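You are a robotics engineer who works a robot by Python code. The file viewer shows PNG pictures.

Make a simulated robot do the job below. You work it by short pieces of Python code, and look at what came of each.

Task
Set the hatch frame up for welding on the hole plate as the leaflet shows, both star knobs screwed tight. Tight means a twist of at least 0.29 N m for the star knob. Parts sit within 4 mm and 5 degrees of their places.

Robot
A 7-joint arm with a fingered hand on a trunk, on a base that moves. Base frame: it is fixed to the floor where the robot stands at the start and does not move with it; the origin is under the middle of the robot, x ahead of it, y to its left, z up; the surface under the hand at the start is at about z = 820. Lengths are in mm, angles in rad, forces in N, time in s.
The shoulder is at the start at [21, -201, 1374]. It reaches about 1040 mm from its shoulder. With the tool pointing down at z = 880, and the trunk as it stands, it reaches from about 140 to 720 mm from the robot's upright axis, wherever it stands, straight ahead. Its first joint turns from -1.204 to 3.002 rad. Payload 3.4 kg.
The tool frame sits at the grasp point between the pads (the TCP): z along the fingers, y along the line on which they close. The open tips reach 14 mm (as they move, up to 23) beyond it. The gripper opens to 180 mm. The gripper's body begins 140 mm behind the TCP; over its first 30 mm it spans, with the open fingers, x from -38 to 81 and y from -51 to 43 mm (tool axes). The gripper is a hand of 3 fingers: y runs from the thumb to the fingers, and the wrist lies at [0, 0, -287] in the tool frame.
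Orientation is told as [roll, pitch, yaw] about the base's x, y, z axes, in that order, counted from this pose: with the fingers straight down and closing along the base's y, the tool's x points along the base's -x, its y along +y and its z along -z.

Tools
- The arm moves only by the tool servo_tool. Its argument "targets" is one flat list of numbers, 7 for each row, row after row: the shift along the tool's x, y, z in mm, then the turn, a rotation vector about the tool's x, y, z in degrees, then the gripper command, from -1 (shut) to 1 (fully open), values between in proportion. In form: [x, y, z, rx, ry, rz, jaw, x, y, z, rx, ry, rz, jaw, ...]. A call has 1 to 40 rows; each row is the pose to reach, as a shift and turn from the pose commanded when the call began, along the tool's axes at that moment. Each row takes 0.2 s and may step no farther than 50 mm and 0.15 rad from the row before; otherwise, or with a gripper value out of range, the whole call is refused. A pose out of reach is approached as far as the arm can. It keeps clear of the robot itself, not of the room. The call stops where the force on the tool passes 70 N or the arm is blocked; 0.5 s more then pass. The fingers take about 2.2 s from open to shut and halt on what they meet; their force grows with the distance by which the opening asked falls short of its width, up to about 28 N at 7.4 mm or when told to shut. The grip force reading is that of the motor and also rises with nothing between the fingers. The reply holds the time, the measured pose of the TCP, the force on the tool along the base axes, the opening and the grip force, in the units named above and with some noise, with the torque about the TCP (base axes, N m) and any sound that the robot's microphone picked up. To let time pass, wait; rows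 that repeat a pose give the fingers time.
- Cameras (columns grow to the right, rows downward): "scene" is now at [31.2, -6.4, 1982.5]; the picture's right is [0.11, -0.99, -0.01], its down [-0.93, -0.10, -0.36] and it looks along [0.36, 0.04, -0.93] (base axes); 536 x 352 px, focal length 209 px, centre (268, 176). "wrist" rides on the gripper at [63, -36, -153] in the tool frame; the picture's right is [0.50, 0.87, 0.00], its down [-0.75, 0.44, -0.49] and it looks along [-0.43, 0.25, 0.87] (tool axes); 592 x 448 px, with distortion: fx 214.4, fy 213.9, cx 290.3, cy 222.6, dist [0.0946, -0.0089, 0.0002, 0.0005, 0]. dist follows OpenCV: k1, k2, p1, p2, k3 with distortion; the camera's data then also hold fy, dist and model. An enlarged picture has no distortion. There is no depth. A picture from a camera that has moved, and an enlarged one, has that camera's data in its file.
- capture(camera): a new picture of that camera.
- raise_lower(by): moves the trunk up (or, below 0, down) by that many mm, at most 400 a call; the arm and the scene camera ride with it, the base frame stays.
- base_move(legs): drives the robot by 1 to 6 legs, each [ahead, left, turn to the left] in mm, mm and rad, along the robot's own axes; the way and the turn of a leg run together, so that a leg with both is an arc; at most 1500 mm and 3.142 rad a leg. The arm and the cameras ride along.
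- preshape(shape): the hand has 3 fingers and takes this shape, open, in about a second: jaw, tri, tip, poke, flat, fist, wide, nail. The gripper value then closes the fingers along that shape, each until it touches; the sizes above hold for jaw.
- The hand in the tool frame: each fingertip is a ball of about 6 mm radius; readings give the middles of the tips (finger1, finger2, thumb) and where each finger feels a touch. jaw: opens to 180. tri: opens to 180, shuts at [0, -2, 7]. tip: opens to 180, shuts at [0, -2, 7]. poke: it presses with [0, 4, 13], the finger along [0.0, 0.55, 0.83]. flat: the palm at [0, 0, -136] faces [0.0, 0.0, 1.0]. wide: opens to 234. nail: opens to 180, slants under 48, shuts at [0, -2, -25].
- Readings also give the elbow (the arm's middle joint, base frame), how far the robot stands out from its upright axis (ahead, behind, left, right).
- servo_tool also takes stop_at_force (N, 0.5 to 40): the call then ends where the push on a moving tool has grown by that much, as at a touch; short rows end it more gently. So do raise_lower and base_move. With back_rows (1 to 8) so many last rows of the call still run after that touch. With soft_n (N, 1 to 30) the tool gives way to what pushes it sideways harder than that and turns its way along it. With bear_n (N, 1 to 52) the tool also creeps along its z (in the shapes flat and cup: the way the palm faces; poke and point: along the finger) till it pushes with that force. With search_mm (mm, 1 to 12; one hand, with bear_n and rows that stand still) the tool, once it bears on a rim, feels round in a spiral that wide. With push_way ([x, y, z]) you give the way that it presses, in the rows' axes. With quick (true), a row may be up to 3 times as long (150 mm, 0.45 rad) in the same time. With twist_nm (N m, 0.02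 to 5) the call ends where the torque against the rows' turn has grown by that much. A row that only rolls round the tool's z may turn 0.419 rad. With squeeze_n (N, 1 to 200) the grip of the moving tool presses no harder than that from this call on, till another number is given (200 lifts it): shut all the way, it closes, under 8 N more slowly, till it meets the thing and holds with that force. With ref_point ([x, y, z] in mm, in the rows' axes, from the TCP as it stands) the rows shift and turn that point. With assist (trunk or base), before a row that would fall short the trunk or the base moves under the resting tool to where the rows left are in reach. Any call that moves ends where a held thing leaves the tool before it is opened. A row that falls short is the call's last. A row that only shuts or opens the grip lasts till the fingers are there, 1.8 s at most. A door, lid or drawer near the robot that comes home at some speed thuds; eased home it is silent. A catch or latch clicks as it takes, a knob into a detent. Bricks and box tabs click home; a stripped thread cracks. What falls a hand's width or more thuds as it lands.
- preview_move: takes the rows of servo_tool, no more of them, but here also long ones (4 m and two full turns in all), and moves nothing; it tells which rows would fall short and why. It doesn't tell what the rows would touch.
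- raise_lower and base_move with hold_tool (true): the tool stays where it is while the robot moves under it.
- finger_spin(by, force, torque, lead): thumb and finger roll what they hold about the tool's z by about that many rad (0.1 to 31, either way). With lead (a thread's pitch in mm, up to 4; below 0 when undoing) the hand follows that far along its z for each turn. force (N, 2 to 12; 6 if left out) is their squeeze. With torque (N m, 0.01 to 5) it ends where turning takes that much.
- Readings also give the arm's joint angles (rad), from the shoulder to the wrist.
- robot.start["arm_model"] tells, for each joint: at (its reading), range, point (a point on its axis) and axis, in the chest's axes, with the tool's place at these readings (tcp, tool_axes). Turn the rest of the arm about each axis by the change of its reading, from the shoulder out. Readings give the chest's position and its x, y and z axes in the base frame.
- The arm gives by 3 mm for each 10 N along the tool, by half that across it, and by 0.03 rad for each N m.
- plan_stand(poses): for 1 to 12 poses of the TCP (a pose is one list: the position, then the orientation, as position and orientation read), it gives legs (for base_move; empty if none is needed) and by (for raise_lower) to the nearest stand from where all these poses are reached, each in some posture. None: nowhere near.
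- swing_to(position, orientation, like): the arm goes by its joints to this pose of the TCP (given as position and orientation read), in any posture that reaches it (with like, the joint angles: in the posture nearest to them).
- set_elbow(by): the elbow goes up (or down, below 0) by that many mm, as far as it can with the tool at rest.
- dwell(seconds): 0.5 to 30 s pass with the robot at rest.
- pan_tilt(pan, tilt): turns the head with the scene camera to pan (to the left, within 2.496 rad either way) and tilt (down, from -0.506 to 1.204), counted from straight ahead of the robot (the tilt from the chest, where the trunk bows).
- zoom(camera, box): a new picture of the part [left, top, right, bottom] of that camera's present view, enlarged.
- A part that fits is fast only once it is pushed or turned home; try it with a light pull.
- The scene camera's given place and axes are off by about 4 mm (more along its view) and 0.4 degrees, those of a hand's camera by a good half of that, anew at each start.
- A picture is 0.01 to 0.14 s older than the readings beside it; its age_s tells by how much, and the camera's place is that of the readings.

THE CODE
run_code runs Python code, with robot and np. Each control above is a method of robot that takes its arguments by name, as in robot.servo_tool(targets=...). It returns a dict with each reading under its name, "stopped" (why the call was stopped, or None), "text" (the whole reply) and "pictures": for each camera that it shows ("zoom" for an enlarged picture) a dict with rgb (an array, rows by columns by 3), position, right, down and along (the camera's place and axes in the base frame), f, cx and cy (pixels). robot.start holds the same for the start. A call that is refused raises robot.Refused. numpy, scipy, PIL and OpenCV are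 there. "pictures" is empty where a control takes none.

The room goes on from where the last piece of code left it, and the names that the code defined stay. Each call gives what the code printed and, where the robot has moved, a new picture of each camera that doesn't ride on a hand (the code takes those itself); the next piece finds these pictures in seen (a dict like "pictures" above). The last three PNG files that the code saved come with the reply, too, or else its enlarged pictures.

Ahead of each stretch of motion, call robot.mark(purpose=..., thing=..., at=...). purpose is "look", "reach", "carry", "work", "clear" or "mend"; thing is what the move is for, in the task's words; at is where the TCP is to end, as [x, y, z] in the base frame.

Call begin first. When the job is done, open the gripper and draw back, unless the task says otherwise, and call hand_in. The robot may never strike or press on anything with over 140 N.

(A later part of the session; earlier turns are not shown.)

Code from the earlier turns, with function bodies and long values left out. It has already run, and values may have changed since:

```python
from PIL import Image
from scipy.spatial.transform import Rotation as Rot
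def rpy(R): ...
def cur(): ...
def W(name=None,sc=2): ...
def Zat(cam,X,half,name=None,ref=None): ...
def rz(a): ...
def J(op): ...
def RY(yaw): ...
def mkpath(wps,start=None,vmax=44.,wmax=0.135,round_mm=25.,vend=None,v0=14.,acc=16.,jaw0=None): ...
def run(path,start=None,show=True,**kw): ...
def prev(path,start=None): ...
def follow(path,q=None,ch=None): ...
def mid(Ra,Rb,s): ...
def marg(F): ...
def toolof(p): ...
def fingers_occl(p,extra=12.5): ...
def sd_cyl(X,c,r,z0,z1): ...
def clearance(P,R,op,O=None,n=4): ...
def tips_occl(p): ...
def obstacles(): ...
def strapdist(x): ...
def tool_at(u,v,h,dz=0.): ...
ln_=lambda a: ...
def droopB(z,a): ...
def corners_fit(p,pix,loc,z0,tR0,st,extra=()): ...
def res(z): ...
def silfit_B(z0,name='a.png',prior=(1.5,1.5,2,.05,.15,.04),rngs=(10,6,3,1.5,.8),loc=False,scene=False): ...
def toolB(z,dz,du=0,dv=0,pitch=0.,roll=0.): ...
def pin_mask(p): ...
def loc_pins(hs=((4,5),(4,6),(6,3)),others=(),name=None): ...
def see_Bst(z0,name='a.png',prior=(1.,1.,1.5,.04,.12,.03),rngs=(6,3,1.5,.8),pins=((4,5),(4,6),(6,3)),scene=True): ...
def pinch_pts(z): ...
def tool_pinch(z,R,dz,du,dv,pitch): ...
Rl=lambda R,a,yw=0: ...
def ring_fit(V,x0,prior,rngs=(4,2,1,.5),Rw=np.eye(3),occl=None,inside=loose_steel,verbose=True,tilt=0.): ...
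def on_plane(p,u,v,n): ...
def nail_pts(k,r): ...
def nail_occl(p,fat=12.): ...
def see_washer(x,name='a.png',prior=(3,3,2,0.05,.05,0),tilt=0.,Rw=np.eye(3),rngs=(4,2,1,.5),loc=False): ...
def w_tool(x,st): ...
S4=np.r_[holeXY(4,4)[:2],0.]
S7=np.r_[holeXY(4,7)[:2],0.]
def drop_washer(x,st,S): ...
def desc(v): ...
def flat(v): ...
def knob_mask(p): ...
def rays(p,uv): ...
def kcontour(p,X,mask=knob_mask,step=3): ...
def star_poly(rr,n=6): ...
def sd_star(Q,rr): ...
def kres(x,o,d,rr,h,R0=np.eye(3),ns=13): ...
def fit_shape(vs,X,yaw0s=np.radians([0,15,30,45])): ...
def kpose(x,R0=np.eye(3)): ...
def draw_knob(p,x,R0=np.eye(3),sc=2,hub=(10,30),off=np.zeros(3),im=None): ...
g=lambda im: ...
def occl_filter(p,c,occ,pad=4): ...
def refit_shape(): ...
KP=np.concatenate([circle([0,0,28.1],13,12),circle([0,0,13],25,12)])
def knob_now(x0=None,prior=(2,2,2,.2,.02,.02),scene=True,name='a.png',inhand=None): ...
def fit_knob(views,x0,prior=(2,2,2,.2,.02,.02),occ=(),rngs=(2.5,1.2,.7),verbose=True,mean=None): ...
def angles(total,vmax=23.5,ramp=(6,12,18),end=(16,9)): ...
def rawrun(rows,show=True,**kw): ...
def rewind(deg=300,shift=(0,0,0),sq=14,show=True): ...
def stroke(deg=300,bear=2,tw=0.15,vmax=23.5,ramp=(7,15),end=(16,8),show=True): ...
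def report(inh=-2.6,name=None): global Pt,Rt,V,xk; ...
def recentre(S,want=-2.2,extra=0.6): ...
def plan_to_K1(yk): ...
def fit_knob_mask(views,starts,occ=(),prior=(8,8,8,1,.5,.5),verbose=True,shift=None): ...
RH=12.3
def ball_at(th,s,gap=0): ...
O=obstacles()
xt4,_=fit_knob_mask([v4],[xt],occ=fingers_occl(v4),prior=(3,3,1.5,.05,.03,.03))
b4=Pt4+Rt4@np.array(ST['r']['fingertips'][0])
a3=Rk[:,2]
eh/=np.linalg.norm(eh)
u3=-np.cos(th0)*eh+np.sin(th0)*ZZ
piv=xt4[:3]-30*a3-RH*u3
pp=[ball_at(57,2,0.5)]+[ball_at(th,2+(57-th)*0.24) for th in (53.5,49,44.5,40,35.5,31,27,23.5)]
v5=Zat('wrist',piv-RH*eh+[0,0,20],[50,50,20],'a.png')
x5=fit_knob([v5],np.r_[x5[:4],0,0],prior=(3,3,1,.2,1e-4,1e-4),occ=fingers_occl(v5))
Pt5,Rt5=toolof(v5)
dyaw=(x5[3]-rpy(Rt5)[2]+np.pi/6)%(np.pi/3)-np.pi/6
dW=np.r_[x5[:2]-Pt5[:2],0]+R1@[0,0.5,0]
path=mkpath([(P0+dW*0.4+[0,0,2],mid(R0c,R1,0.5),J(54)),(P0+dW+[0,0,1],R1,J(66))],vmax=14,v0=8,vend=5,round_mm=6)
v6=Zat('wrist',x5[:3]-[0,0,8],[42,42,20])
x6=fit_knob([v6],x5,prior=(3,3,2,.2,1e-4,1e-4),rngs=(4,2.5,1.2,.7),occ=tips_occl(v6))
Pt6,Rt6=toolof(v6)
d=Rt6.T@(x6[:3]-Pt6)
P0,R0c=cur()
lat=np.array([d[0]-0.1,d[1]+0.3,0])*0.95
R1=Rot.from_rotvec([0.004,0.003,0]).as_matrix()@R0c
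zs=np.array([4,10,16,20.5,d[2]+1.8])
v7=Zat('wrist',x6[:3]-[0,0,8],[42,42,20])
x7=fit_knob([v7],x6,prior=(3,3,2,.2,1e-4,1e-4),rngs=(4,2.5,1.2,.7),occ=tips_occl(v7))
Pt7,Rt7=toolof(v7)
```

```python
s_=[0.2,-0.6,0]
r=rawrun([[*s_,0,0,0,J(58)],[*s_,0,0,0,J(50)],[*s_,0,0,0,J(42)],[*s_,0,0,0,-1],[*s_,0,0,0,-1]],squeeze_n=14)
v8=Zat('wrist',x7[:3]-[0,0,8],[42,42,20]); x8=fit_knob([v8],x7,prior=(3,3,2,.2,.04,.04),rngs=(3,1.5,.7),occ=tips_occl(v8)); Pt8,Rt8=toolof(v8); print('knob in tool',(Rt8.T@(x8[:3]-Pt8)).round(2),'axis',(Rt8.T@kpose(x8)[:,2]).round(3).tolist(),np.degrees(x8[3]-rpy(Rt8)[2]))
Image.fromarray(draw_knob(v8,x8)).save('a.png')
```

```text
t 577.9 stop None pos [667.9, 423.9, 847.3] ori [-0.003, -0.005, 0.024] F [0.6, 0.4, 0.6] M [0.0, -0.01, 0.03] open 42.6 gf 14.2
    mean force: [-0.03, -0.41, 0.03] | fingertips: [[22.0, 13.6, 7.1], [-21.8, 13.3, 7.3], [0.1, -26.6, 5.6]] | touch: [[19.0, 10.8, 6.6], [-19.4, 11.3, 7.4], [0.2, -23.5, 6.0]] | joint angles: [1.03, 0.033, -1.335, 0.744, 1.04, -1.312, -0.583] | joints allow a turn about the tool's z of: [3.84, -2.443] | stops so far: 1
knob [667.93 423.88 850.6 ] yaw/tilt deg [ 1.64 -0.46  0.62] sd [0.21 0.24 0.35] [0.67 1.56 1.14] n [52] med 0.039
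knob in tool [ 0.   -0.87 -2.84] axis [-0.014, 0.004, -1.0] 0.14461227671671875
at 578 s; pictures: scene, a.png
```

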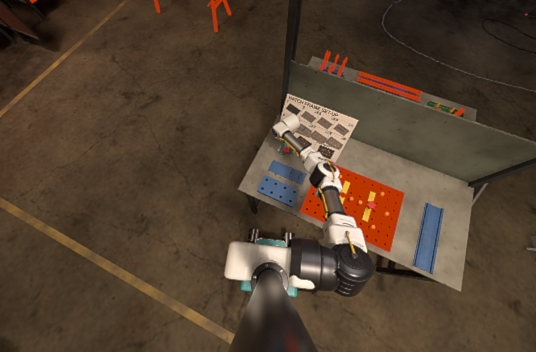

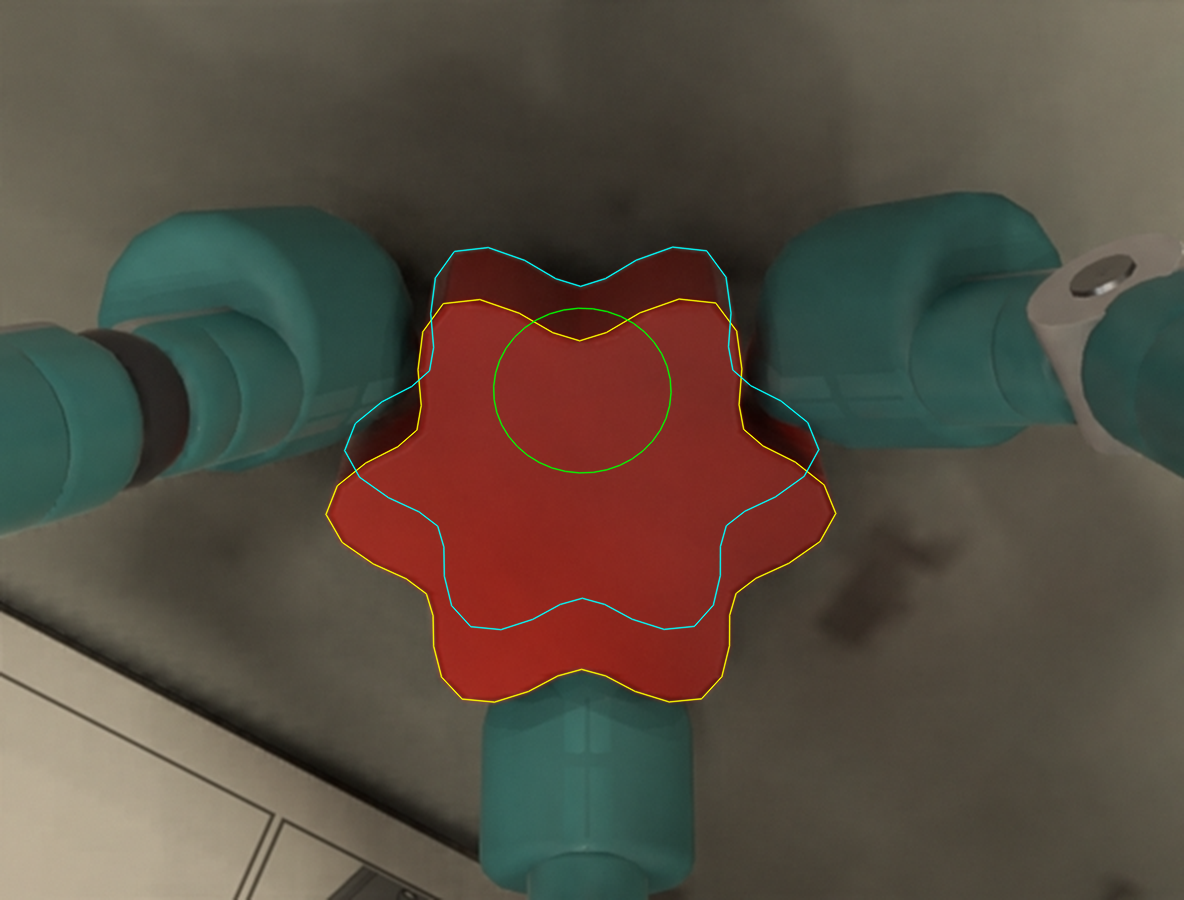

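```python
P0,R0c=cur(); O=obstacles(); O.pop('k2'); O.pop('k1'); O['knobA']=lambda X:sd_cyl(X,S7,25,900,930)
yE=np.radians(127); yS=rpy(R0c)[2]; Ry=lambda s:RY(yS+(yE-yS)*s); Hh=np.r_[S4[:2],950.]
path=mkpath([(np.r_[P0[:2]+[-4,0],885],Ry(0.02),-1),(np.r_[P0[:2]+[-60,-110],962],Ry(0.35),-1),(np.r_[S4[:2]+[14,50],968],Ry(0.97),-1),(Hh,Ry(1),-1)],round_mm=36,v0=8,vend=6)
F=follow(path); print(F[-1].round(2),marg(F).round(2)); prev(path)
print([min(((k,round(float(f(KP@R.T+P).min()),1)) for k,f in O.items()),key=lambda kv:kv[1]) for P,R,j in path])
print([min(clearance(P,R,42,O,1).items(),key=lambda kv:kv[1]) for P,R,j in path])
```

```text
[   1.06    1.36   -1.61    2.16    1.16   -1.19   -2.6     0.    290.   -245.98 1381.02] [1.8  0.48 0.95 0.35 1.64 0.54 0.4 ]
21 rows: every row is in reach
fingertips at the last pose, as now bent (base frame): [[506.0, -7.0, 943.0], [479.0, 28.0, 943.0], [524.0, 34.0, 944.0]]
[('bench', 13.6), ('bench', 36.3), ('bench', 52.7), ('bench', 66.5), ('bench', 80.3), ('bench', 94.1), ('bench', 107.4), ('tray', 113.0), ('plate', 99.8), ('plate', 85.9), ('plate', 77.0), ('plate', 74.5), ('pin42', 69.4), ('pin42', 51.6), ('pin42', 39.7), ('pin42', 37.0), ('pin42', 38.5), ('stud4', 40.4), ('stud4', 19.6), ('stud4', 11.2), ('stud4', 10.6)]
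[('leaf', 23.7), ('leaf', 37.3), ('leaf', 55.4), ('leaf', 74.3), ('leaf', 93.7), ('leaf', 106.6), ('leaf', 115.5), ('plate', 121.7), ('plate', 109.2), ('plate', 97.0), ('plate', 90.1), ('pin42', 82.9), ('pin42', 66.3), ('pin42', 56.2), ('pin42', 53.6), ('pin42', 51.8), ('pin42', 52.3), ('stud4', 43.2), ('stud4', 32.4), ('stud4', 28.5), ('stud4', 29.7)]
at 578 s; pictures: scene
```

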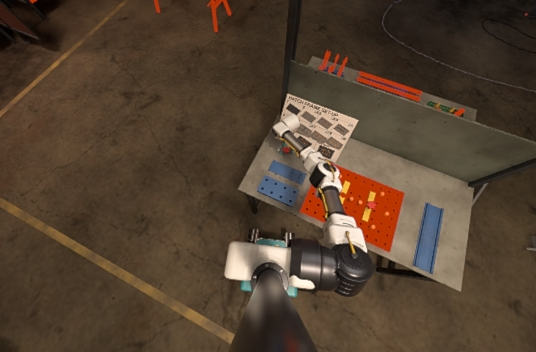

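```python
robot.mark(purpose='carry',thing='star knob',at=[float(S4[0]),float(S4[1]),935.])
run(path)
xk,Pt,Rt,V=knob_now(inhand=[0.1,-0.7,-2.4])
print('bottom',(xk[:3]-30*kpose(xk)[:,2]).round(2),'stud',S4[:2])
```

```text
t 583.3 stop None pos [502.8, 16.7, 949.9] ori [0.002, -0.008, 2.217] F [0.5, -0.3, -1.0] M [-0.01, 0.01, 0.01] open 42.6 gf 13.5
    fingertips: [[22.0, 13.6, 7.1], [-22.0, 13.1, 5.8], [0.1, -26.6, 5.6]] | touch: [[18.8, 11.0, 7.4], [-18.9, 11.6, 5.7], [-0.2, -22.7, 5.8]] | joint angles: [0.941, 1.347, -1.457, 2.175, 1.162, -1.246, -2.604] | joints allow a turn about the tool's z of: [5.585, -0.349] | stops so far: 1
located by 9 holes: shift [0.3  0.35 0.98] turn [0.1 1.  0.4] mrad; rms 0.09
knob [503.33  16.34 952.95] yaw/tilt deg [127.52   0.56  -0.18] sd [0.14 0.09 0.13] [0.19 0.52 0.77] n [47, 30] med 0.067
tool [502.9   15.89 951.04] [0.2, -0.51, 127.08] knob in tool [-0.11, -0.61, -1.92] axis in tool [-0.0029, 0.0118, -0.9999] phase 0.4
bottom [503.43  16.63 922.95] stud [501.39  18.78]
at 583 s; pictures: scene, a.png
```

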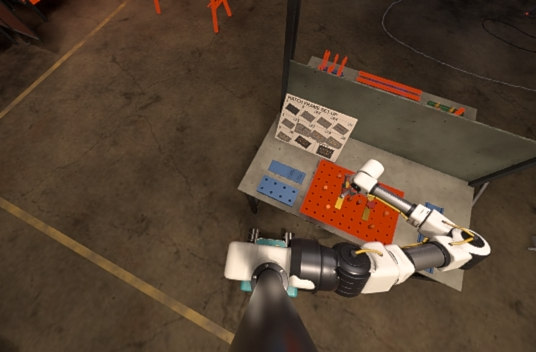

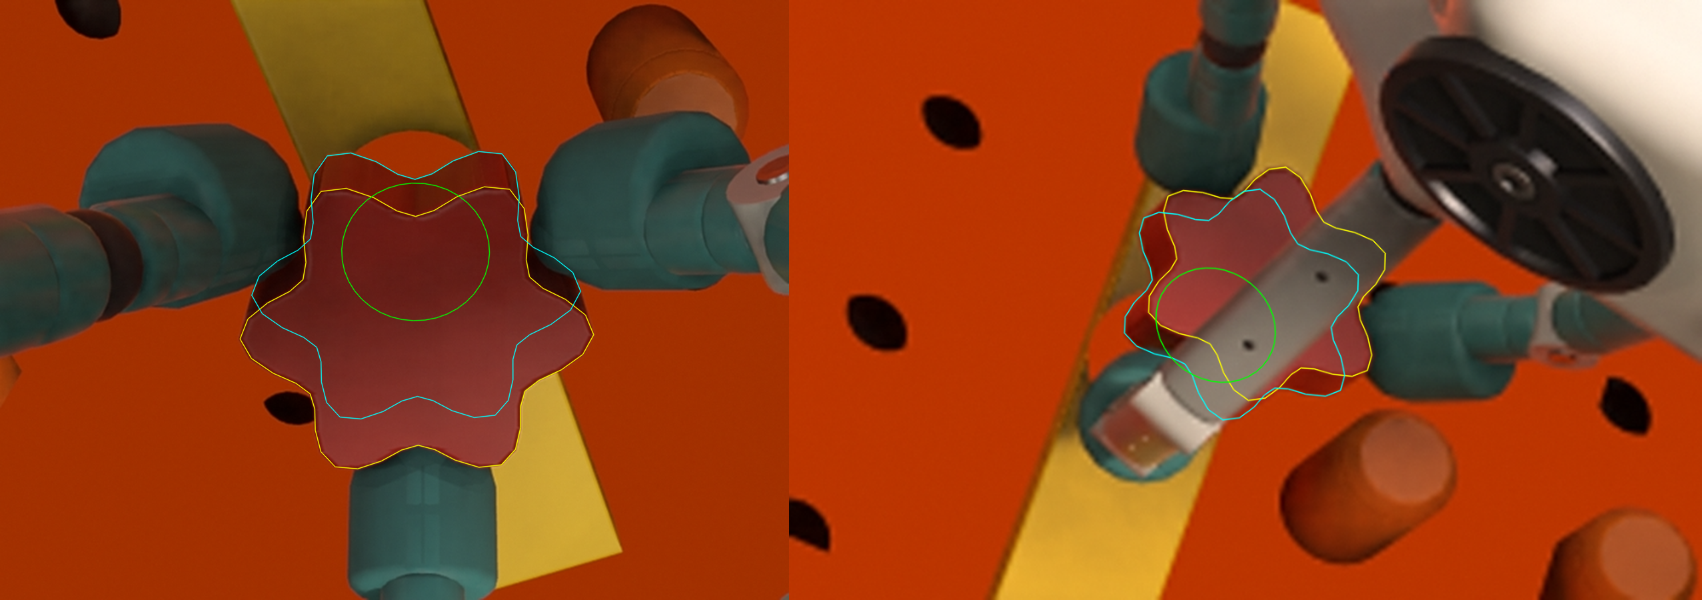

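```python
P0,R0c=cur(); R1=Rot.from_rotvec(np.radians([-0.25,0.4,0])).as_matrix()@R0c
bot=xk[:3]-30*kpose(xk)[:,2]; bot2=bot+(R1-R0c)@np.array([0,0,28.]); dW=np.r_[(S4[:2]-bot2[:2])*0.95,0]
run([(P0+dW*0.6+[0,0,-3],R1,-1),(P0+dW+[0,0,-6],R1,-1),(P0+dW+[0,0,-7.5],R1,-1)])
xk,Pt,Rt,V=knob_now(inhand=[0,-0.6,-2.0])
print('bottom',(xk[:3]-30*kpose(xk)[:,2]).round(2),'stud',S4[:2])
```

```text
t 584.2 stop None pos [501.8, 20.7, 942.8] ori [0.013, -0.012, 2.216] F [-0.7, -0.3, -0.2] M [-0.07, 0.03, -0.02] open 42.6 gf 14.0
    fingertips: [[22.0, 13.6, 7.1], [-22.0, 13.1, 5.8], [0.1, -26.6, 5.6]] | touch: [[18.8, 10.7, 6.8], [-19.1, 11.5, 5.8], [-0.1, -22.4, 5.5]] | joint angles: [0.935, 1.33, -1.463, 2.162, 1.161, -1.248, -2.599] | joints allow a turn about the tool's z of: [5.585, -0.349] | stops so far: 1
located by 8 holes: shift [ 0.34  0.21 -0.06] turn [0.  1.1 0.4] mrad; rms 0.07
knob [501.73  19.93 946.54] yaw/tilt deg [127.77  -0.     0.16] sd [0.15 0.11 0.14] [0.21 0.56 0.81] n [46, 33] med 0.086
tool [501.39  19.53 944.79] [0.81, -0.67, 127.07] knob in tool [-0.14, -0.49, -1.75] axis in tool [-0.0101, 0.0119, -0.9999] phase 0.7
bottom [501.64  19.93 916.54] stud [501.39  18.78]
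at 584 s; pictures: scene, a.png
```

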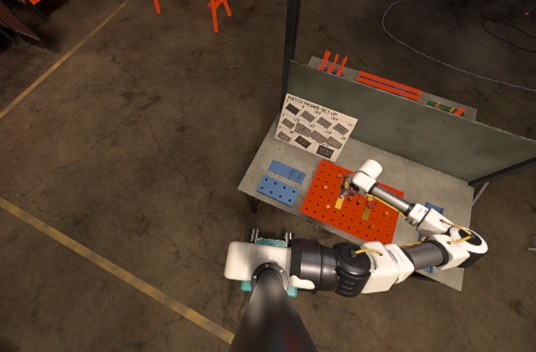

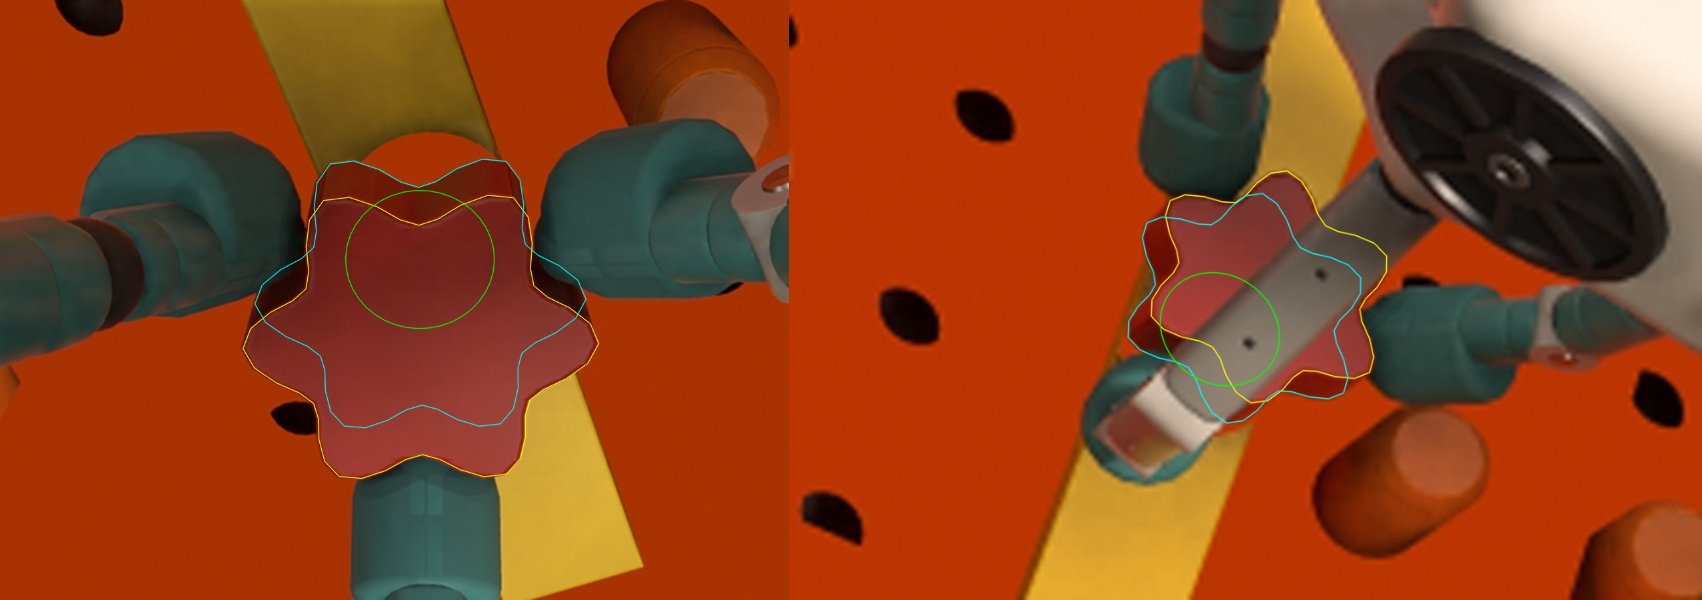

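```python
P0,R0c=cur(); dR=RY(rpy(Rt)[2])@Rt.T; R1=dR@R0c
bot=xk[:3]-30*kpose(xk)[:,2]; bot2=Pt+dR@(bot-Pt); print(bot2); dW=np.r_[(S4[:2]-bot2[:2])*0.95,0]; print(dW)
path=[(P0+dW+[0,0,-1.2],R1,-1),(P0+dW+[0,0,-2.4],R1,-1)]+[(P0+dW+[0,0,-2.4-1.1*k],R1,-1) for k in range(1,9)]
run(path,stop_at_force=3)
xk,Pt,Rt,V=knob_now(inhand=[0,-0.6,-2.0])
print('bottom',(xk[:3]-30*kpose(xk)[:,2]).round(2),'stud',S4[:2])
```

```text
[502.16  19.91 916.55]
[-0.74 -1.07  0.  ]
t 586.8 stop stopped in row 10: the force on the tool changed by as much as was asked; the commanded pose now lies on the row's line, as far along as the tool got pos [501.0, 18.8, 934.3] ori [-0.001, -0.002, 2.216] F [-0.1, -0.6, 0.8] M [0.02, 0.03, -0.02] open 43.0 gf 13.8
    fingertips: [[22.0, 13.6, 7.1], [-22.0, 13.1, 5.8], [0.1, -26.6, 5.6]] | touch: [[19.2, 11.1, 7.2], [-18.5, 10.7, 6.0], [-0.4, -22.5, 5.9]] | joint angles: [0.913, 1.332, -1.471, 2.162, 1.117, -1.22, -2.583] | joints allow a turn about the tool's z of: [5.585, -0.349] | stops so far: 1 | stopped in row 10: the force on the tool changed by as much as was asked; the commanded pose now lies on the row's line, as far along as the tool got
located by 8 holes: shift [1.3  0.06 0.95] turn [0.4 1.4 0.4] mrad; rms 0.09
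knob [501.13  18.67 937.44] yaw/tilt deg [126.86   0.31  -0.36] sd [0.15 0.09 0.14] [0.2  0.54 0.82] n [46, 30] med 0.076
tool [500.49  18.05 935.35] [-0.12, -0.0, 127.07] knob in tool [-0.1, -0.88, -2.1] axis in tool [0.0003, 0.0062, -1.0] phase -0.2
bottom [501.32  18.83 907.45] stud [501.39  18.78]
at 587 s; pictures: scene, a.png
```

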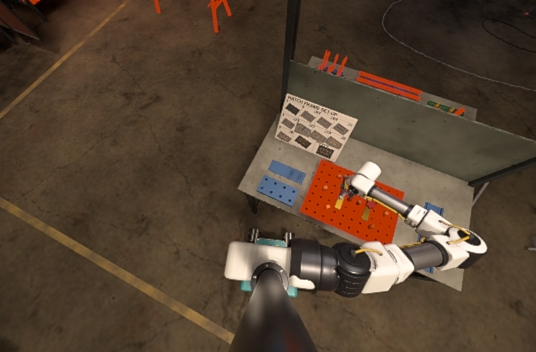

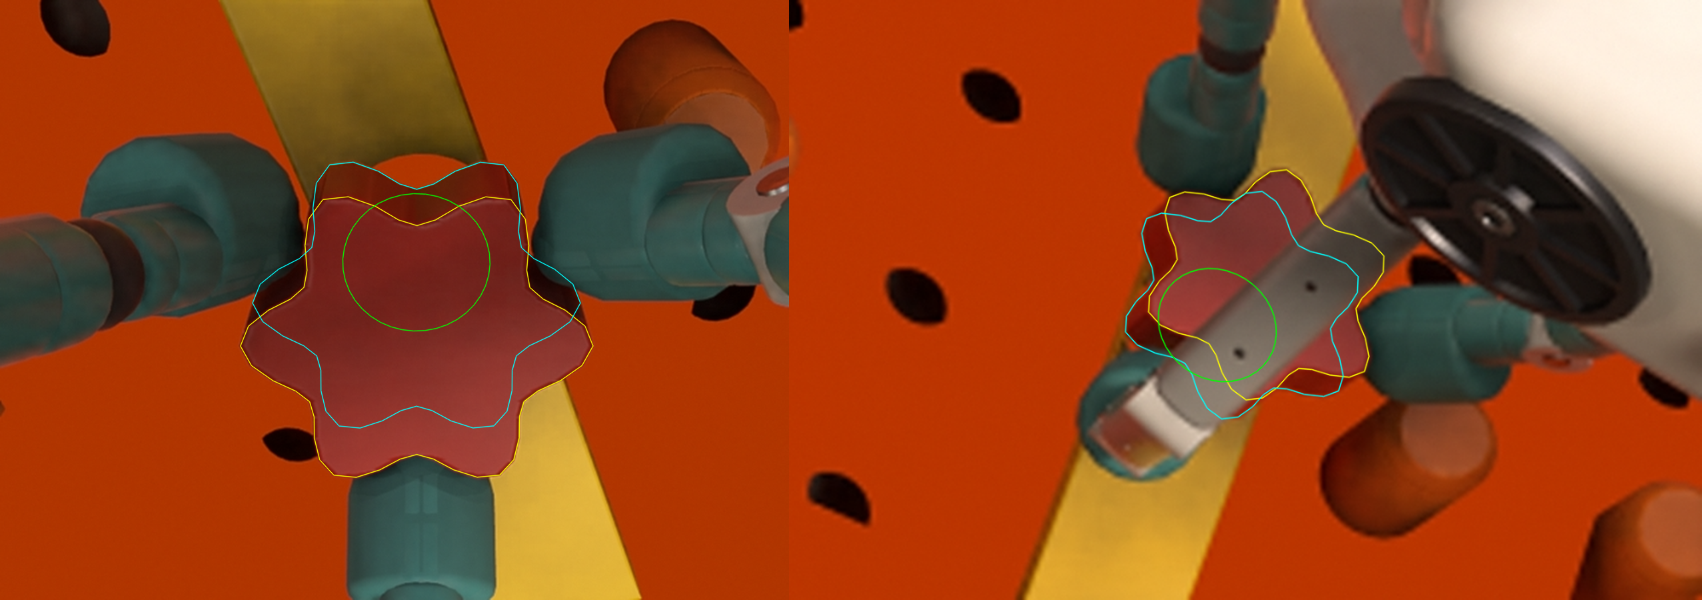

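```python
dT=Rt.T@np.r_[(S4[:2]-Pt[:2])*0.8,0]; print(dT)
A=angles(300,vmax=19,ramp=(3,7,12),end=(12,7)); rows=[[dT[0]*min(1,(i+1)/2),dT[1]*min(1,(i+1)/2),0,0,0,a,-1] for i,a in enumerate(A)]
print(len(rows),robot.preview_move(targets=[float(t) for r_ in rows for t in r_])['text'])
robot.mark(purpose='work',thing='star knob',at=[float(S4[0]),float(S4[1]),927.])
r=rawrun(rows,bear_n=3,twist_nm=0.15)
report(-2.1,'a.png')
```

```text
[-0.03 -0.92  0.  ]
19 every row is in reach
fingertips at the last pose, as now bent (base frame): [[525.0, 9.0, 928.0], [481.0, 4.0, 929.0], [498.0, 45.0, 929.0]]
t 591.2 stop None pos [501.5, 19.3, 933.4] ori [0.003, 0.005, -3.018] F [1.5, -2.7, 1.3] M [0.01, -0.04, 0.06] open 43.2 gf 13.7
    fingertips: [[22.0, 13.6, 7.1], [-22.0, 13.1, 5.8], [0.1, -26.6, 5.6]] | touch: [[18.9, 10.9, 6.7], [-19.2, 11.0, 6.1], [0.1, -22.9, 6.0]] | joint angles: [0.515, 1.279, -1.019, 2.159, 1.066, -1.335, 2.606] | joints allow a turn about the tool's z of: [0.349, -5.585] | stops so far: 1
located by 9 holes: shift [ 0.07 -0.66  0.64] turn [ 0.5  0.4 -1. ] mrad; rms 0.05
knob [501.26  18.63 936.05] yaw/tilt deg [-172.12    0.01   -0.26] sd [0.13 0.1  0.16] [0.29 0.53 0.91] n [46, 46] med 0.139
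tool [501.58  17.99 933.73] [0.14, 0.24, -172.79] knob in tool [-0.23, -0.67, -2.32] axis in tool [-0.0004, 0.0019, -1.0] phase 0.7
bottom [501.4   18.63 906.05] elbow [268.6, -248.2, 1322.5]
at 591 s; pictures: scene, a.png
```

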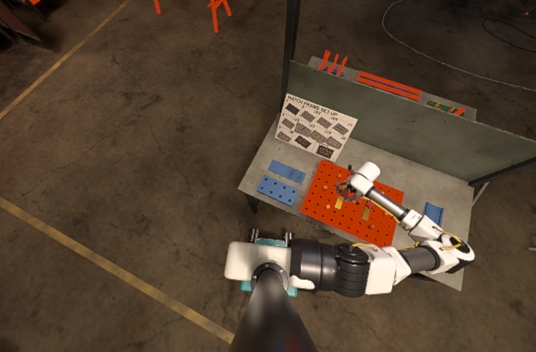

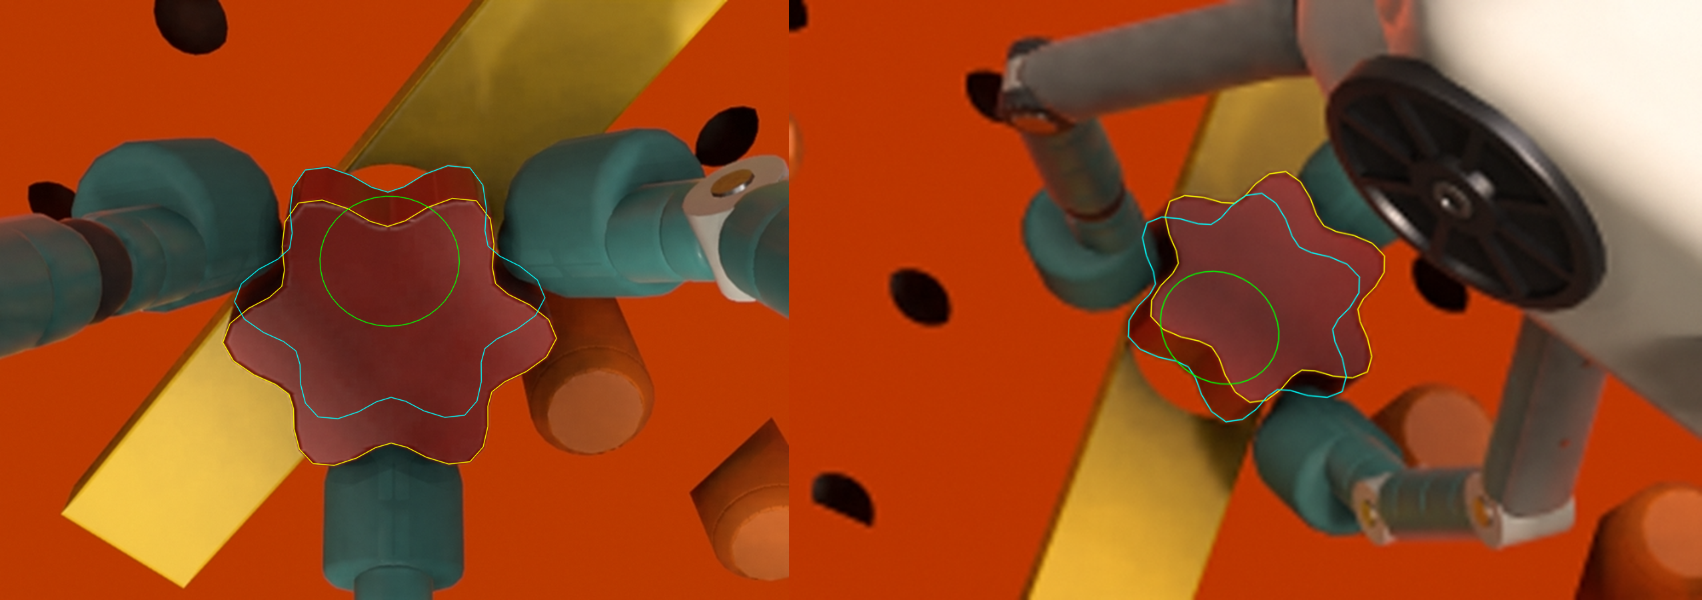

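```python
for k in range(2):
    dT=recentre(S4,extra=0.9); print(dT); r=rewind(300,dT)
    if r['stopped'] is not None: break
    report(-2.4)
    if abs((Rt.T@(xk[:3]-Pt))[2]+2.4)>2.5: print('height off'); break
    r=stroke(); report(-2.4,'a.png')
    if r['stopped'] is not None: break
```

```text
[-0.04 -0.4  -1.02]
t 597.6 stop None pos [501.3, 20.4, 932.2] ori [-0.001, 0.002, 2.222] F [0.3, 0.4, 0.0] M [-0.02, 0.01, 0.0] open 40.4 gf 14.4
    mean force: [0.47, 0.54, 0.03] | fingertips: [[23.5, 14.6, 7.1], [-21.5, 12.8, 6.9], [-0.2, -25.1, 6.9]] | touch: [[19.9, 12.4, 6.7], [-19.4, 11.6, 6.6], [-0.1, -22.0, 7.2]] | joint angles: [0.785, 1.316, -1.333, 2.159, 1.1, -1.253, -2.597] | joints allow a turn about the tool's z of: [5.585, -0.349] | stops so far: 1
located by 6 holes: shift [1.91 0.02 0.87] turn [ 0.4  1.2 -0.3] mrad; rms 0.08
knob [501.24  18.71 935.99] yaw/tilt deg [127.42   0.14   0.39] sd [0.15 0.1  0.14] [0.21 0.55 0.8 ] n [47, 35] med 0.096
tool [501.    19.67 933.51] [-0.03, 0.19, 127.33] knob in tool [0.91, 0.39, -2.49] axis in tool [0.0094, -0.0045, -0.9999] phase 0.1
bottom [501.03  18.79 905.99] elbow [283.0, -244.9, 1347.6]
t 601.7 stop None pos [500.4, 19.7, 930.0] ori [0.004, 0.004, -3.016] F [-1.2, -2.9, 2.7] M [0.0, 0.04, 0.03] open 41.9 gf 14.1
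    fingertips: [[23.1, 13.5, 5.8], [-21.5, 12.8, 6.9], [-0.7, -25.4, 5.4]] | touch: [[20.0, 11.9, 5.4], [-18.9, 10.7, 6.8], [-0.5, -22.0, 5.2]] | joint angles: [0.377, 1.237, -0.86, 2.152, 1.04, -1.386, 2.58] | joints allow a turn about the tool's z of: [0.873, -5.585] | stops so far: 1
located by 8 holes: shift [-1.03  0.54  0.91] turn [ 0.4 -0.3 -1. ] mrad; rms 0.05
knob [501.27  18.72 934.56] yaw/tilt deg [-172.19    0.02   -0.18] sd [0.12 0.09 0.16] [0.28 0.52 0.9 ] n [47, 44] med 0.102
tool [500.57  19.31 930.96] [0.11, 0.36, -172.81] knob in tool [0.64, 0.68, -3.6] axis in tool [0.0031, 0.0019, -1.0] phase 0.6
bottom [501.36  18.73 904.56] elbow [261.6, -245.1, 1303.3]
[ 0.39  0.32 -2.29]
t 607.3 stop None pos [501.7, 20.4, 931.7] ori [-0.002, 0.004, 2.216] F [-0.4, -0.5, 0.3] M [-0.03, 0.01, 0.0] open 43.8 gf 14.7
    mean force: [-0.5, -0.97, -0.01] | fingertips: [[23.5, 13.3, 6.9], [-22.1, 13.0, 5.9], [-0.7, -25.4, 5.4]] | touch: [[19.8, 12.1, 6.4], [-18.7, 10.6, 6.0], [0.2, -21.4, 5.8]] | joint angles: [0.707, 1.306, -1.248, 2.152, 1.087, -1.269, -2.602] | joints allow a turn about the tool's z of: [6.109, -0.349] | stops so far: 1
located by 7 holes: shift [0.58 0.32 0.67] turn [ 0.3  1.6 -0.6] mrad; rms 0.08
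knob [501.37  18.71 934.61] yaw/tilt deg [127.56   0.15   0.44] sd [0.15 0.1  0.15] [0.21 0.56 0.8 ] n [46, 33] med 0.105
tool [501.66  19.69 932.69] [-0.01, 0.13, 127.05] knob in tool [0.61, 0.82, -1.92] axis in tool [0.0089, -0.0047, -0.9999] phase 0.5
bottom [501.15  18.79 904.61] elbow [282.1, -245.2, 1342.2]
t 611.2 stop None pos [501.5, 20.8, 928.8] ori [0.003, 0.002, -3.021] F [-1.4, -1.0, 3.1] M [0.0, 0.05, 0.01] open 44.2 gf 14.1
    fingertips: [[23.4, 14.1, 5.8], [-22.1, 13.0, 5.9], [-0.7, -25.4, 5.4]] | touch: [[20.0, 12.2, 6.5], [-19.9, 11.0, 6.0], [-0.4, -20.9, 6.3]] | joint angles: [0.29, 1.196, -0.747, 2.143, 1.021, -1.433, 2.552] | joints allow a turn about the tool's z of: [0.873, -5.585] | stops so far: 1
located by 7 holes: shift [0.99 0.01 1.01] turn [ 0.7  0.3 -1.1] mrad; rms 0.06
knob [501.28  18.75 933.01] yaw/tilt deg [-171.95    0.05    0.16] sd [0.12 0.09 0.15] [0.27 0.5  0.88] n [48, 43] med 0.102
tool [500.91  19.64 930.42] [0.17, 0.06, -172.83] knob in tool [0.26, 0.94, -2.59] axis in tool [0.0038, 0.0042, -1.0] phase 0.9
bottom [501.19  18.77 903.01] elbow [257.3, -241.8, 1285.2]
at 611 s; pictures: scene, a.png
```

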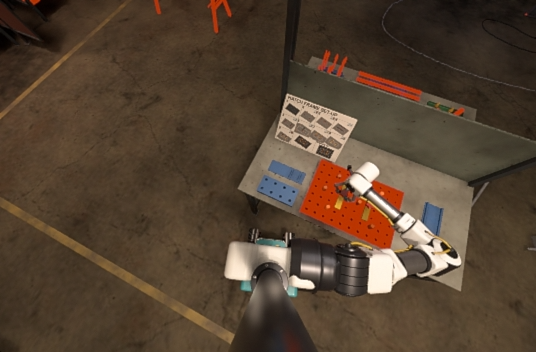

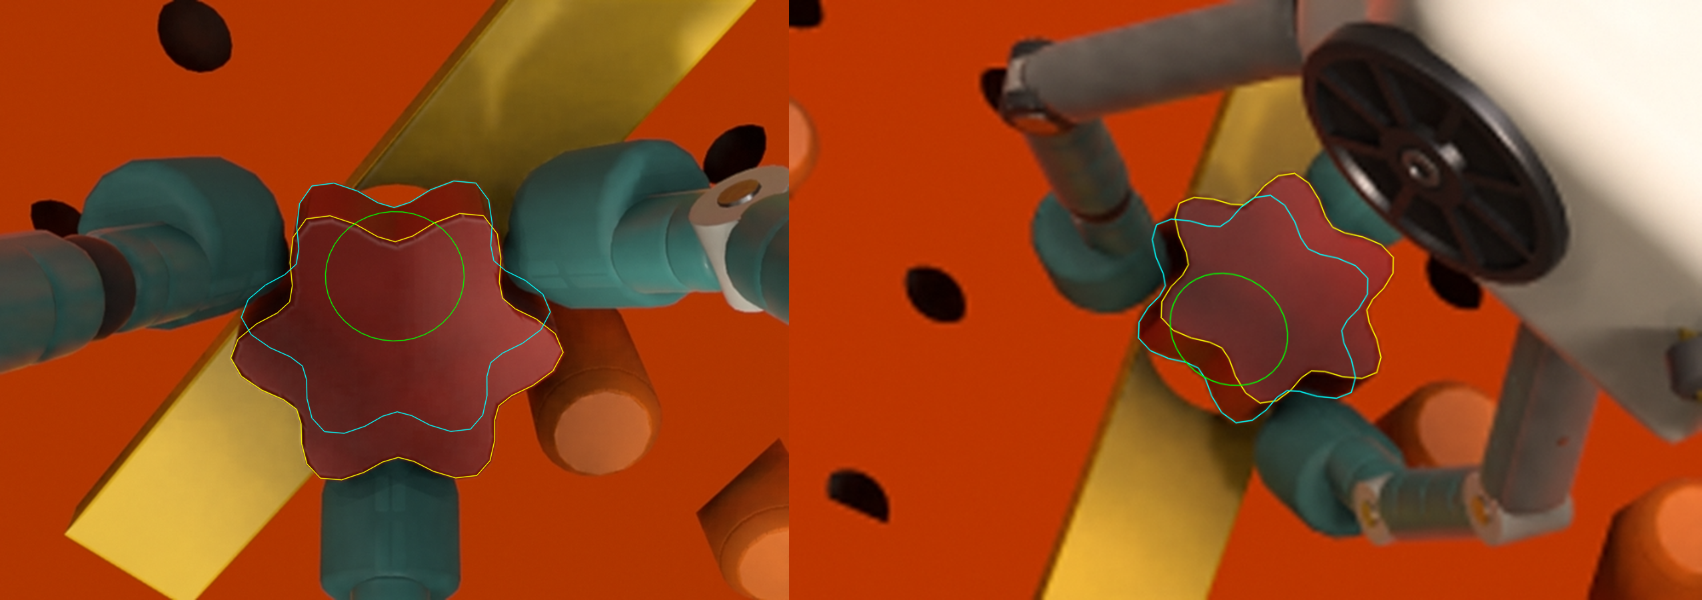

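```python
dT=recentre(S4,extra=1.0)+Rt.T@np.array([0,-0.3,0]); print(dT); r=rewind(300,dT)
if r['stopped'] is None:
    r=stroke(); report(-2.4)
    if r['stopped'] is None:
        dT=recentre(S4,extra=1.0); print(dT); r=rewind(300,dT,sq=18); report(-2.4,'a.png')
```

```text
[ 0.15  0.76 -1.38]
t 616.9 stop None pos [501.9, 19.8, 930.0] ori [-0.005, 0.005, 2.218] F [-0.3, 0.6, -0.1] M [-0.01, 0.01, 0.04] open 42.4 gf 14.8
    mean force: [-0.39, -0.08, 0.06] | fingertips: [[22.2, 12.7, 5.5], [-23.2, 13.0, 6.9], [-0.7, -25.4, 5.4]] | touch: [[19.1, 10.1, 6.2], [-18.7, 11.0, 6.6], [-0.9, -21.5, 6.8]] | joint angles: [0.607, 1.293, -1.14, 2.15, 1.072, -1.292, -2.618] | joints allow a turn about the tool's z of: [6.109, -0.349] | stops so far: 1
t 620.8 stop None pos [501.1, 18.8, 928.8] ori [0.002, 0.001, -3.013] F [-0.5, 1.0, 1.3] M [0.04, -0.02, 0.04] open 42.2 gf 13.7
    fingertips: [[22.3, 11.8, 6.5], [-22.2, 11.8, 6.5], [-0.1, -25.2, 6.4]] | touch: [[18.3, 11.0, 5.5], [-18.7, 10.8, 6.8], [0.2, -22.0, 5.8]] | joint angles: [0.173, 1.129, -0.592, 2.136, 0.984, -1.504, 2.498] | joints allow a turn about the tool's z of: [0.873, -5.585] | stops so far: 1
located by 7 holes: shift [0.69 0.27 1.36] turn [ 0.5  0.3 -1.4] mrad; rms 0.06
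knob [501.23  18.85 931.58] yaw/tilt deg [-170.96   -0.35    0.04] sd [0.12 0.08 0.15] [0.26 0.51 0.9 ] n [45, 41] med 0.11
tool [501.36  18.45 929.17] [0.17, 0.14, -172.55] knob in tool [-0.07, -0.4, -2.4] axis in tool [0.0041, -0.0029, -1.0] phase 1.6
bottom [501.21  18.66 901.58] elbow [242.2, -234.2, 1261.1]
[ 0.04 -0.16 -1.21]
t 626.3 stop None pos [501.2, 19.2, 929.0] ori [-0.004, 0.003, 2.22] F [-0.7, 0.5, 0.1] M [-0.02, 0.04, 0.01] open 44.6 gf 18.1
    mean force: [-0.22, -0.24, -0.25] | fingertips: [[21.4, 13.0, 6.0], [-21.5, 13.1, 6.1], [-0.2, -25.5, 5.2]] | touch: [[19.9, 10.7, 5.5], [-19.3, 11.2, 6.6], [-0.7, -21.2, 5.3]] | joint angles: [0.553, 1.285, -1.079, 2.147, 1.066, -1.306, -2.627] | joints allow a turn about the tool's z of: [6.109, -0.349] | stops so far: 1
located by 7 holes: shift [0.43 0.03 1.34] turn [-0.  1. -0.] mrad; rms 0.07
knob [501.23  18.79 931.61] yaw/tilt deg [128.58   0.12   0.2 ] sd [0.15 0.1  0.14] [0.2  0.56 0.8 ] n [43, 33] med 0.094
tool [501.43  19.04 929.67] [-0.17, 0.21, 127.15] knob in tool [0.09, 0.3, -1.94] axis in tool [0.0075, -0.0043, -1.0] phase 1.4
bottom [501.13  18.86 901.61] elbow [272.2, -248.4, 1328.1]
at 626 s; pictures: scene, a.png
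```

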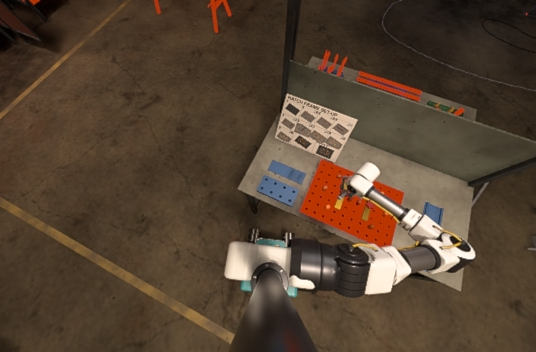

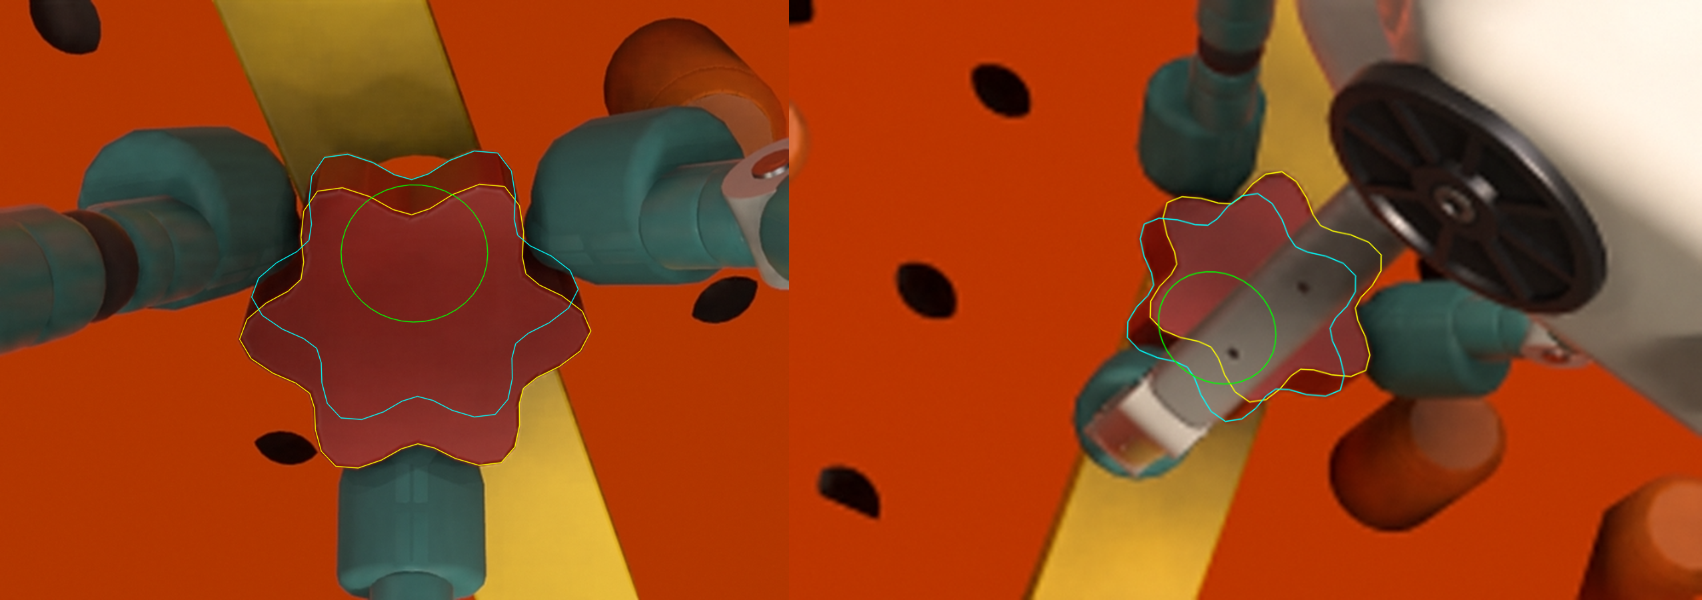

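```python
steps=[7,15,22,22,22,22,22,22,20,16,12]+[9]*11+[6,4]; A=np.cumsum(steps); print(A[-1],len(A))
r=rawrun([[0,0,0,0,0,a,-1] for a in A],bear_n=2,twist_nm=0.15); report(-2.2,'a.png')
```

```text
311 24
t 631.3 stop stopped in row 21: the torque grew by the amount asked; the commanded pose is now the measured one pos [501.9, 19.3, 927.1] ori [0.0, 0.002, -2.708] F [-0.4, 0.8, 1.0] M [0.02, 0.01, 0.08] open 44.6 gf 18.3
    fingertips: [[23.1, 12.6, 6.3], [-22.2, 12.7, 5.2], [0.0, -25.7, 5.6]] | touch: [[18.9, 11.1, 5.4], [-19.2, 10.5, 6.4], [-0.1, -21.9, 5.7]] | joint angles: [0.133, 1.098, -0.534, 2.133, 0.97, -1.529, 2.171] | joints allow a turn about the tool's z of: [1.222, -5.236] | stops so far: 1 | stopped in row 21: the torque grew by the amount asked; the commanded pose is now the measured one
located by 17 holes: shift [1.18 0.25 0.1 ] turn [ 2.3 -1.3  1. ] mrad; rms 0.1
knob [501.28  18.77 930.28] yaw/tilt deg [-153.24   -0.15   -0.34] sd [0.13 0.11 0.15] [0.3  0.54 0.88] n [47, 38] med 0.076
tool [501.35  18.48 927.61] [-0.04, 0.2, -155.32] knob in tool [0.07, -0.3, -2.66] axis in tool [-0.0007, -0.0054, -1.0] phase 2.1
bottom [501.45  18.69 900.28] elbow [235.7, -230.0, 1252.2]
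at 631 s; pictures: scene, a.png
```

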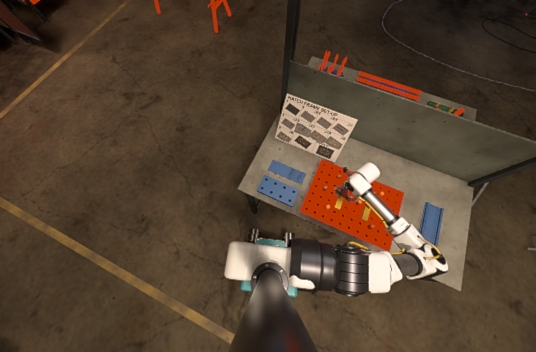

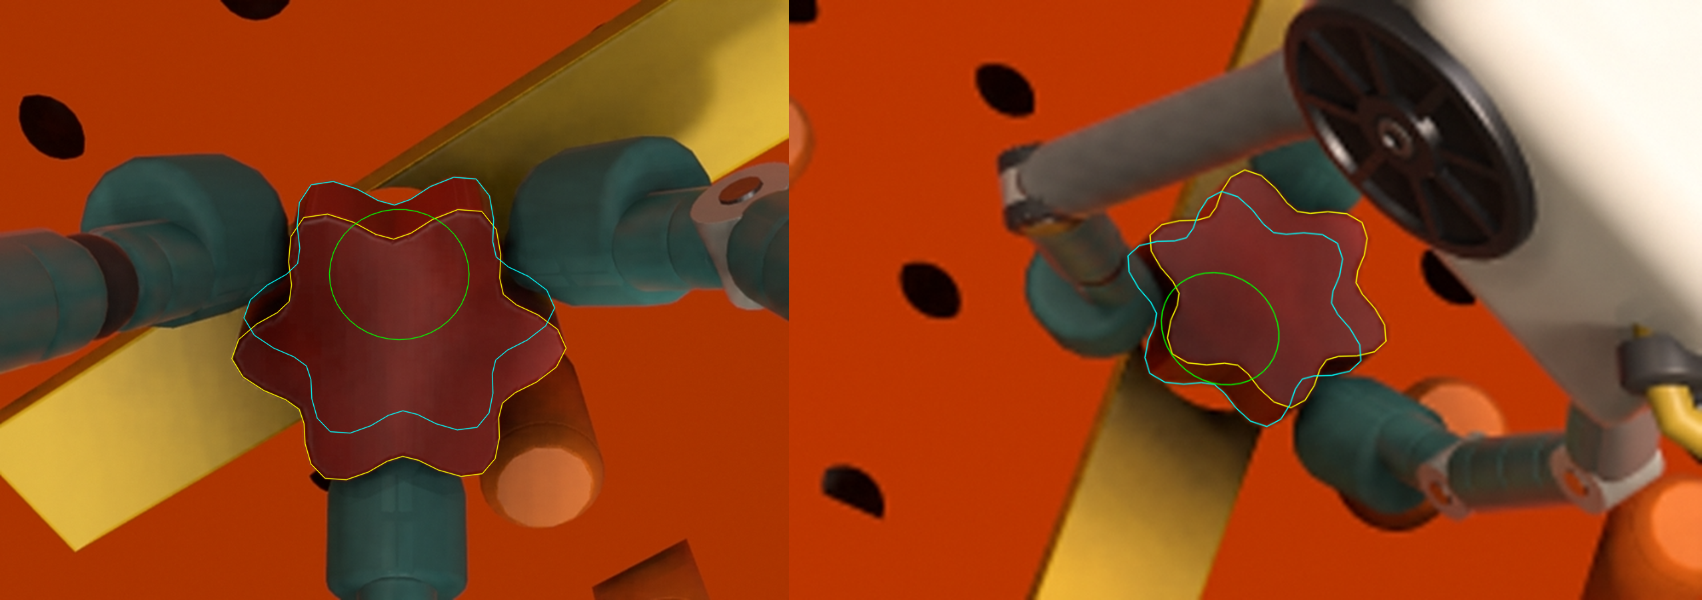

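```python
A=np.cumsum([2]*12); r=rawrun([[0,0,0,0,0,a,-1] for a in A],twist_nm=0.43,squeeze_n=24); print(r['text'])
report(-2.8,'a.png')
```

```text
t 636.6 stop stopped in row 12: the torque grew by the amount asked; the commanded pose is now the measured one pos [501.8, 19.2, 926.9] ori [0.0, -0.001, -3.061] F [1.3, 1.7, -0.8] M [0.01, -0.02, 0.46] open 44.6 gf 24.3
    fingertips: [[23.1, 12.6, 6.3], [-22.2, 12.7, 5.2], [0.4, -24.5, 4.9]] | touch: [[19.2, 10.5, 6.0], [-18.9, 11.3, 6.2], [-0.5, -22.3, 5.4]] | joint angles: [0.098, 1.056, -0.475, 2.129, 0.948, -1.573, 2.499] | joints allow a turn about the tool's z of: [0.873, -5.585] | stops so far: 1 | stopped in row 12: the torque grew by the amount asked; the commanded pose is now the measured one
t: 636.6
position: [501.8, 19.2, 926.9]
orientation: [0.0, -0.001, -3.061]
contact_force: [1.3, 1.7, -0.8]
wrist_torque: [0.01, -0.02, 0.46]
opening: 44.6
gripper_force: 24.3
shape: jaw
fingertips: [[23.1, 12.6, 6.3], [-22.2, 12.7, 5.2], [0.4, -24.5, 4.9]]
touch: [[19.2, 10.5, 6.0], [-18.9, 11.3, 6.2], [-0.5, -22.3, 5.4]]
joint angles: [0.098, 1.056, -0.475, 2.129, 0.948, -1.573, 2.499]
elbow: [230.4, -226.6, 1236.1]
joints allow a turn about the tool's z of: [0.873, -5.585]
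trunk travel left (down, up): [-541.0, 2.0]
robot x, y, heading: [11.0, 256.6, 0.298]
stands out: [494.0, 291.0, 264.0, 622.0]
chest position: [13.7, 253.5, 1433.9]
chest axes: [[0.9561, 0.2931, -0.001], [-0.2931, 0.9561, 0.0052], [0.0025, -0.0047, 1.0]]
head pan, tilt: [0.105, 1.201]
stops so far: 1
stopped in row 12: the torque grew by the amount asked; the commanded pose is now the measured one
located by 7 holes: shift [-0.08 -0.63  1.25] turn [ 0.7 -0.2 -0.1] mrad; rms 0.07
knob [501.17  18.94 929.94] yaw/tilt deg [-170.61   -0.47   -0.26] sd [0.11 0.08 0.14] [0.23 0.48 0.74] n [46, 41] med 0.097
tool [501.22  18.46 927.75] [0.04, -0.0, -175.39] knob in tool [-0.02, -0.48, -2.19] axis in tool [-0.0039, -0.0079, -1.0] phase 4.8
bottom [501.3   18.69 899.94] elbow [230.4, -226.6, 1236.1]
at 637 s; pictures: scene, a.png
```

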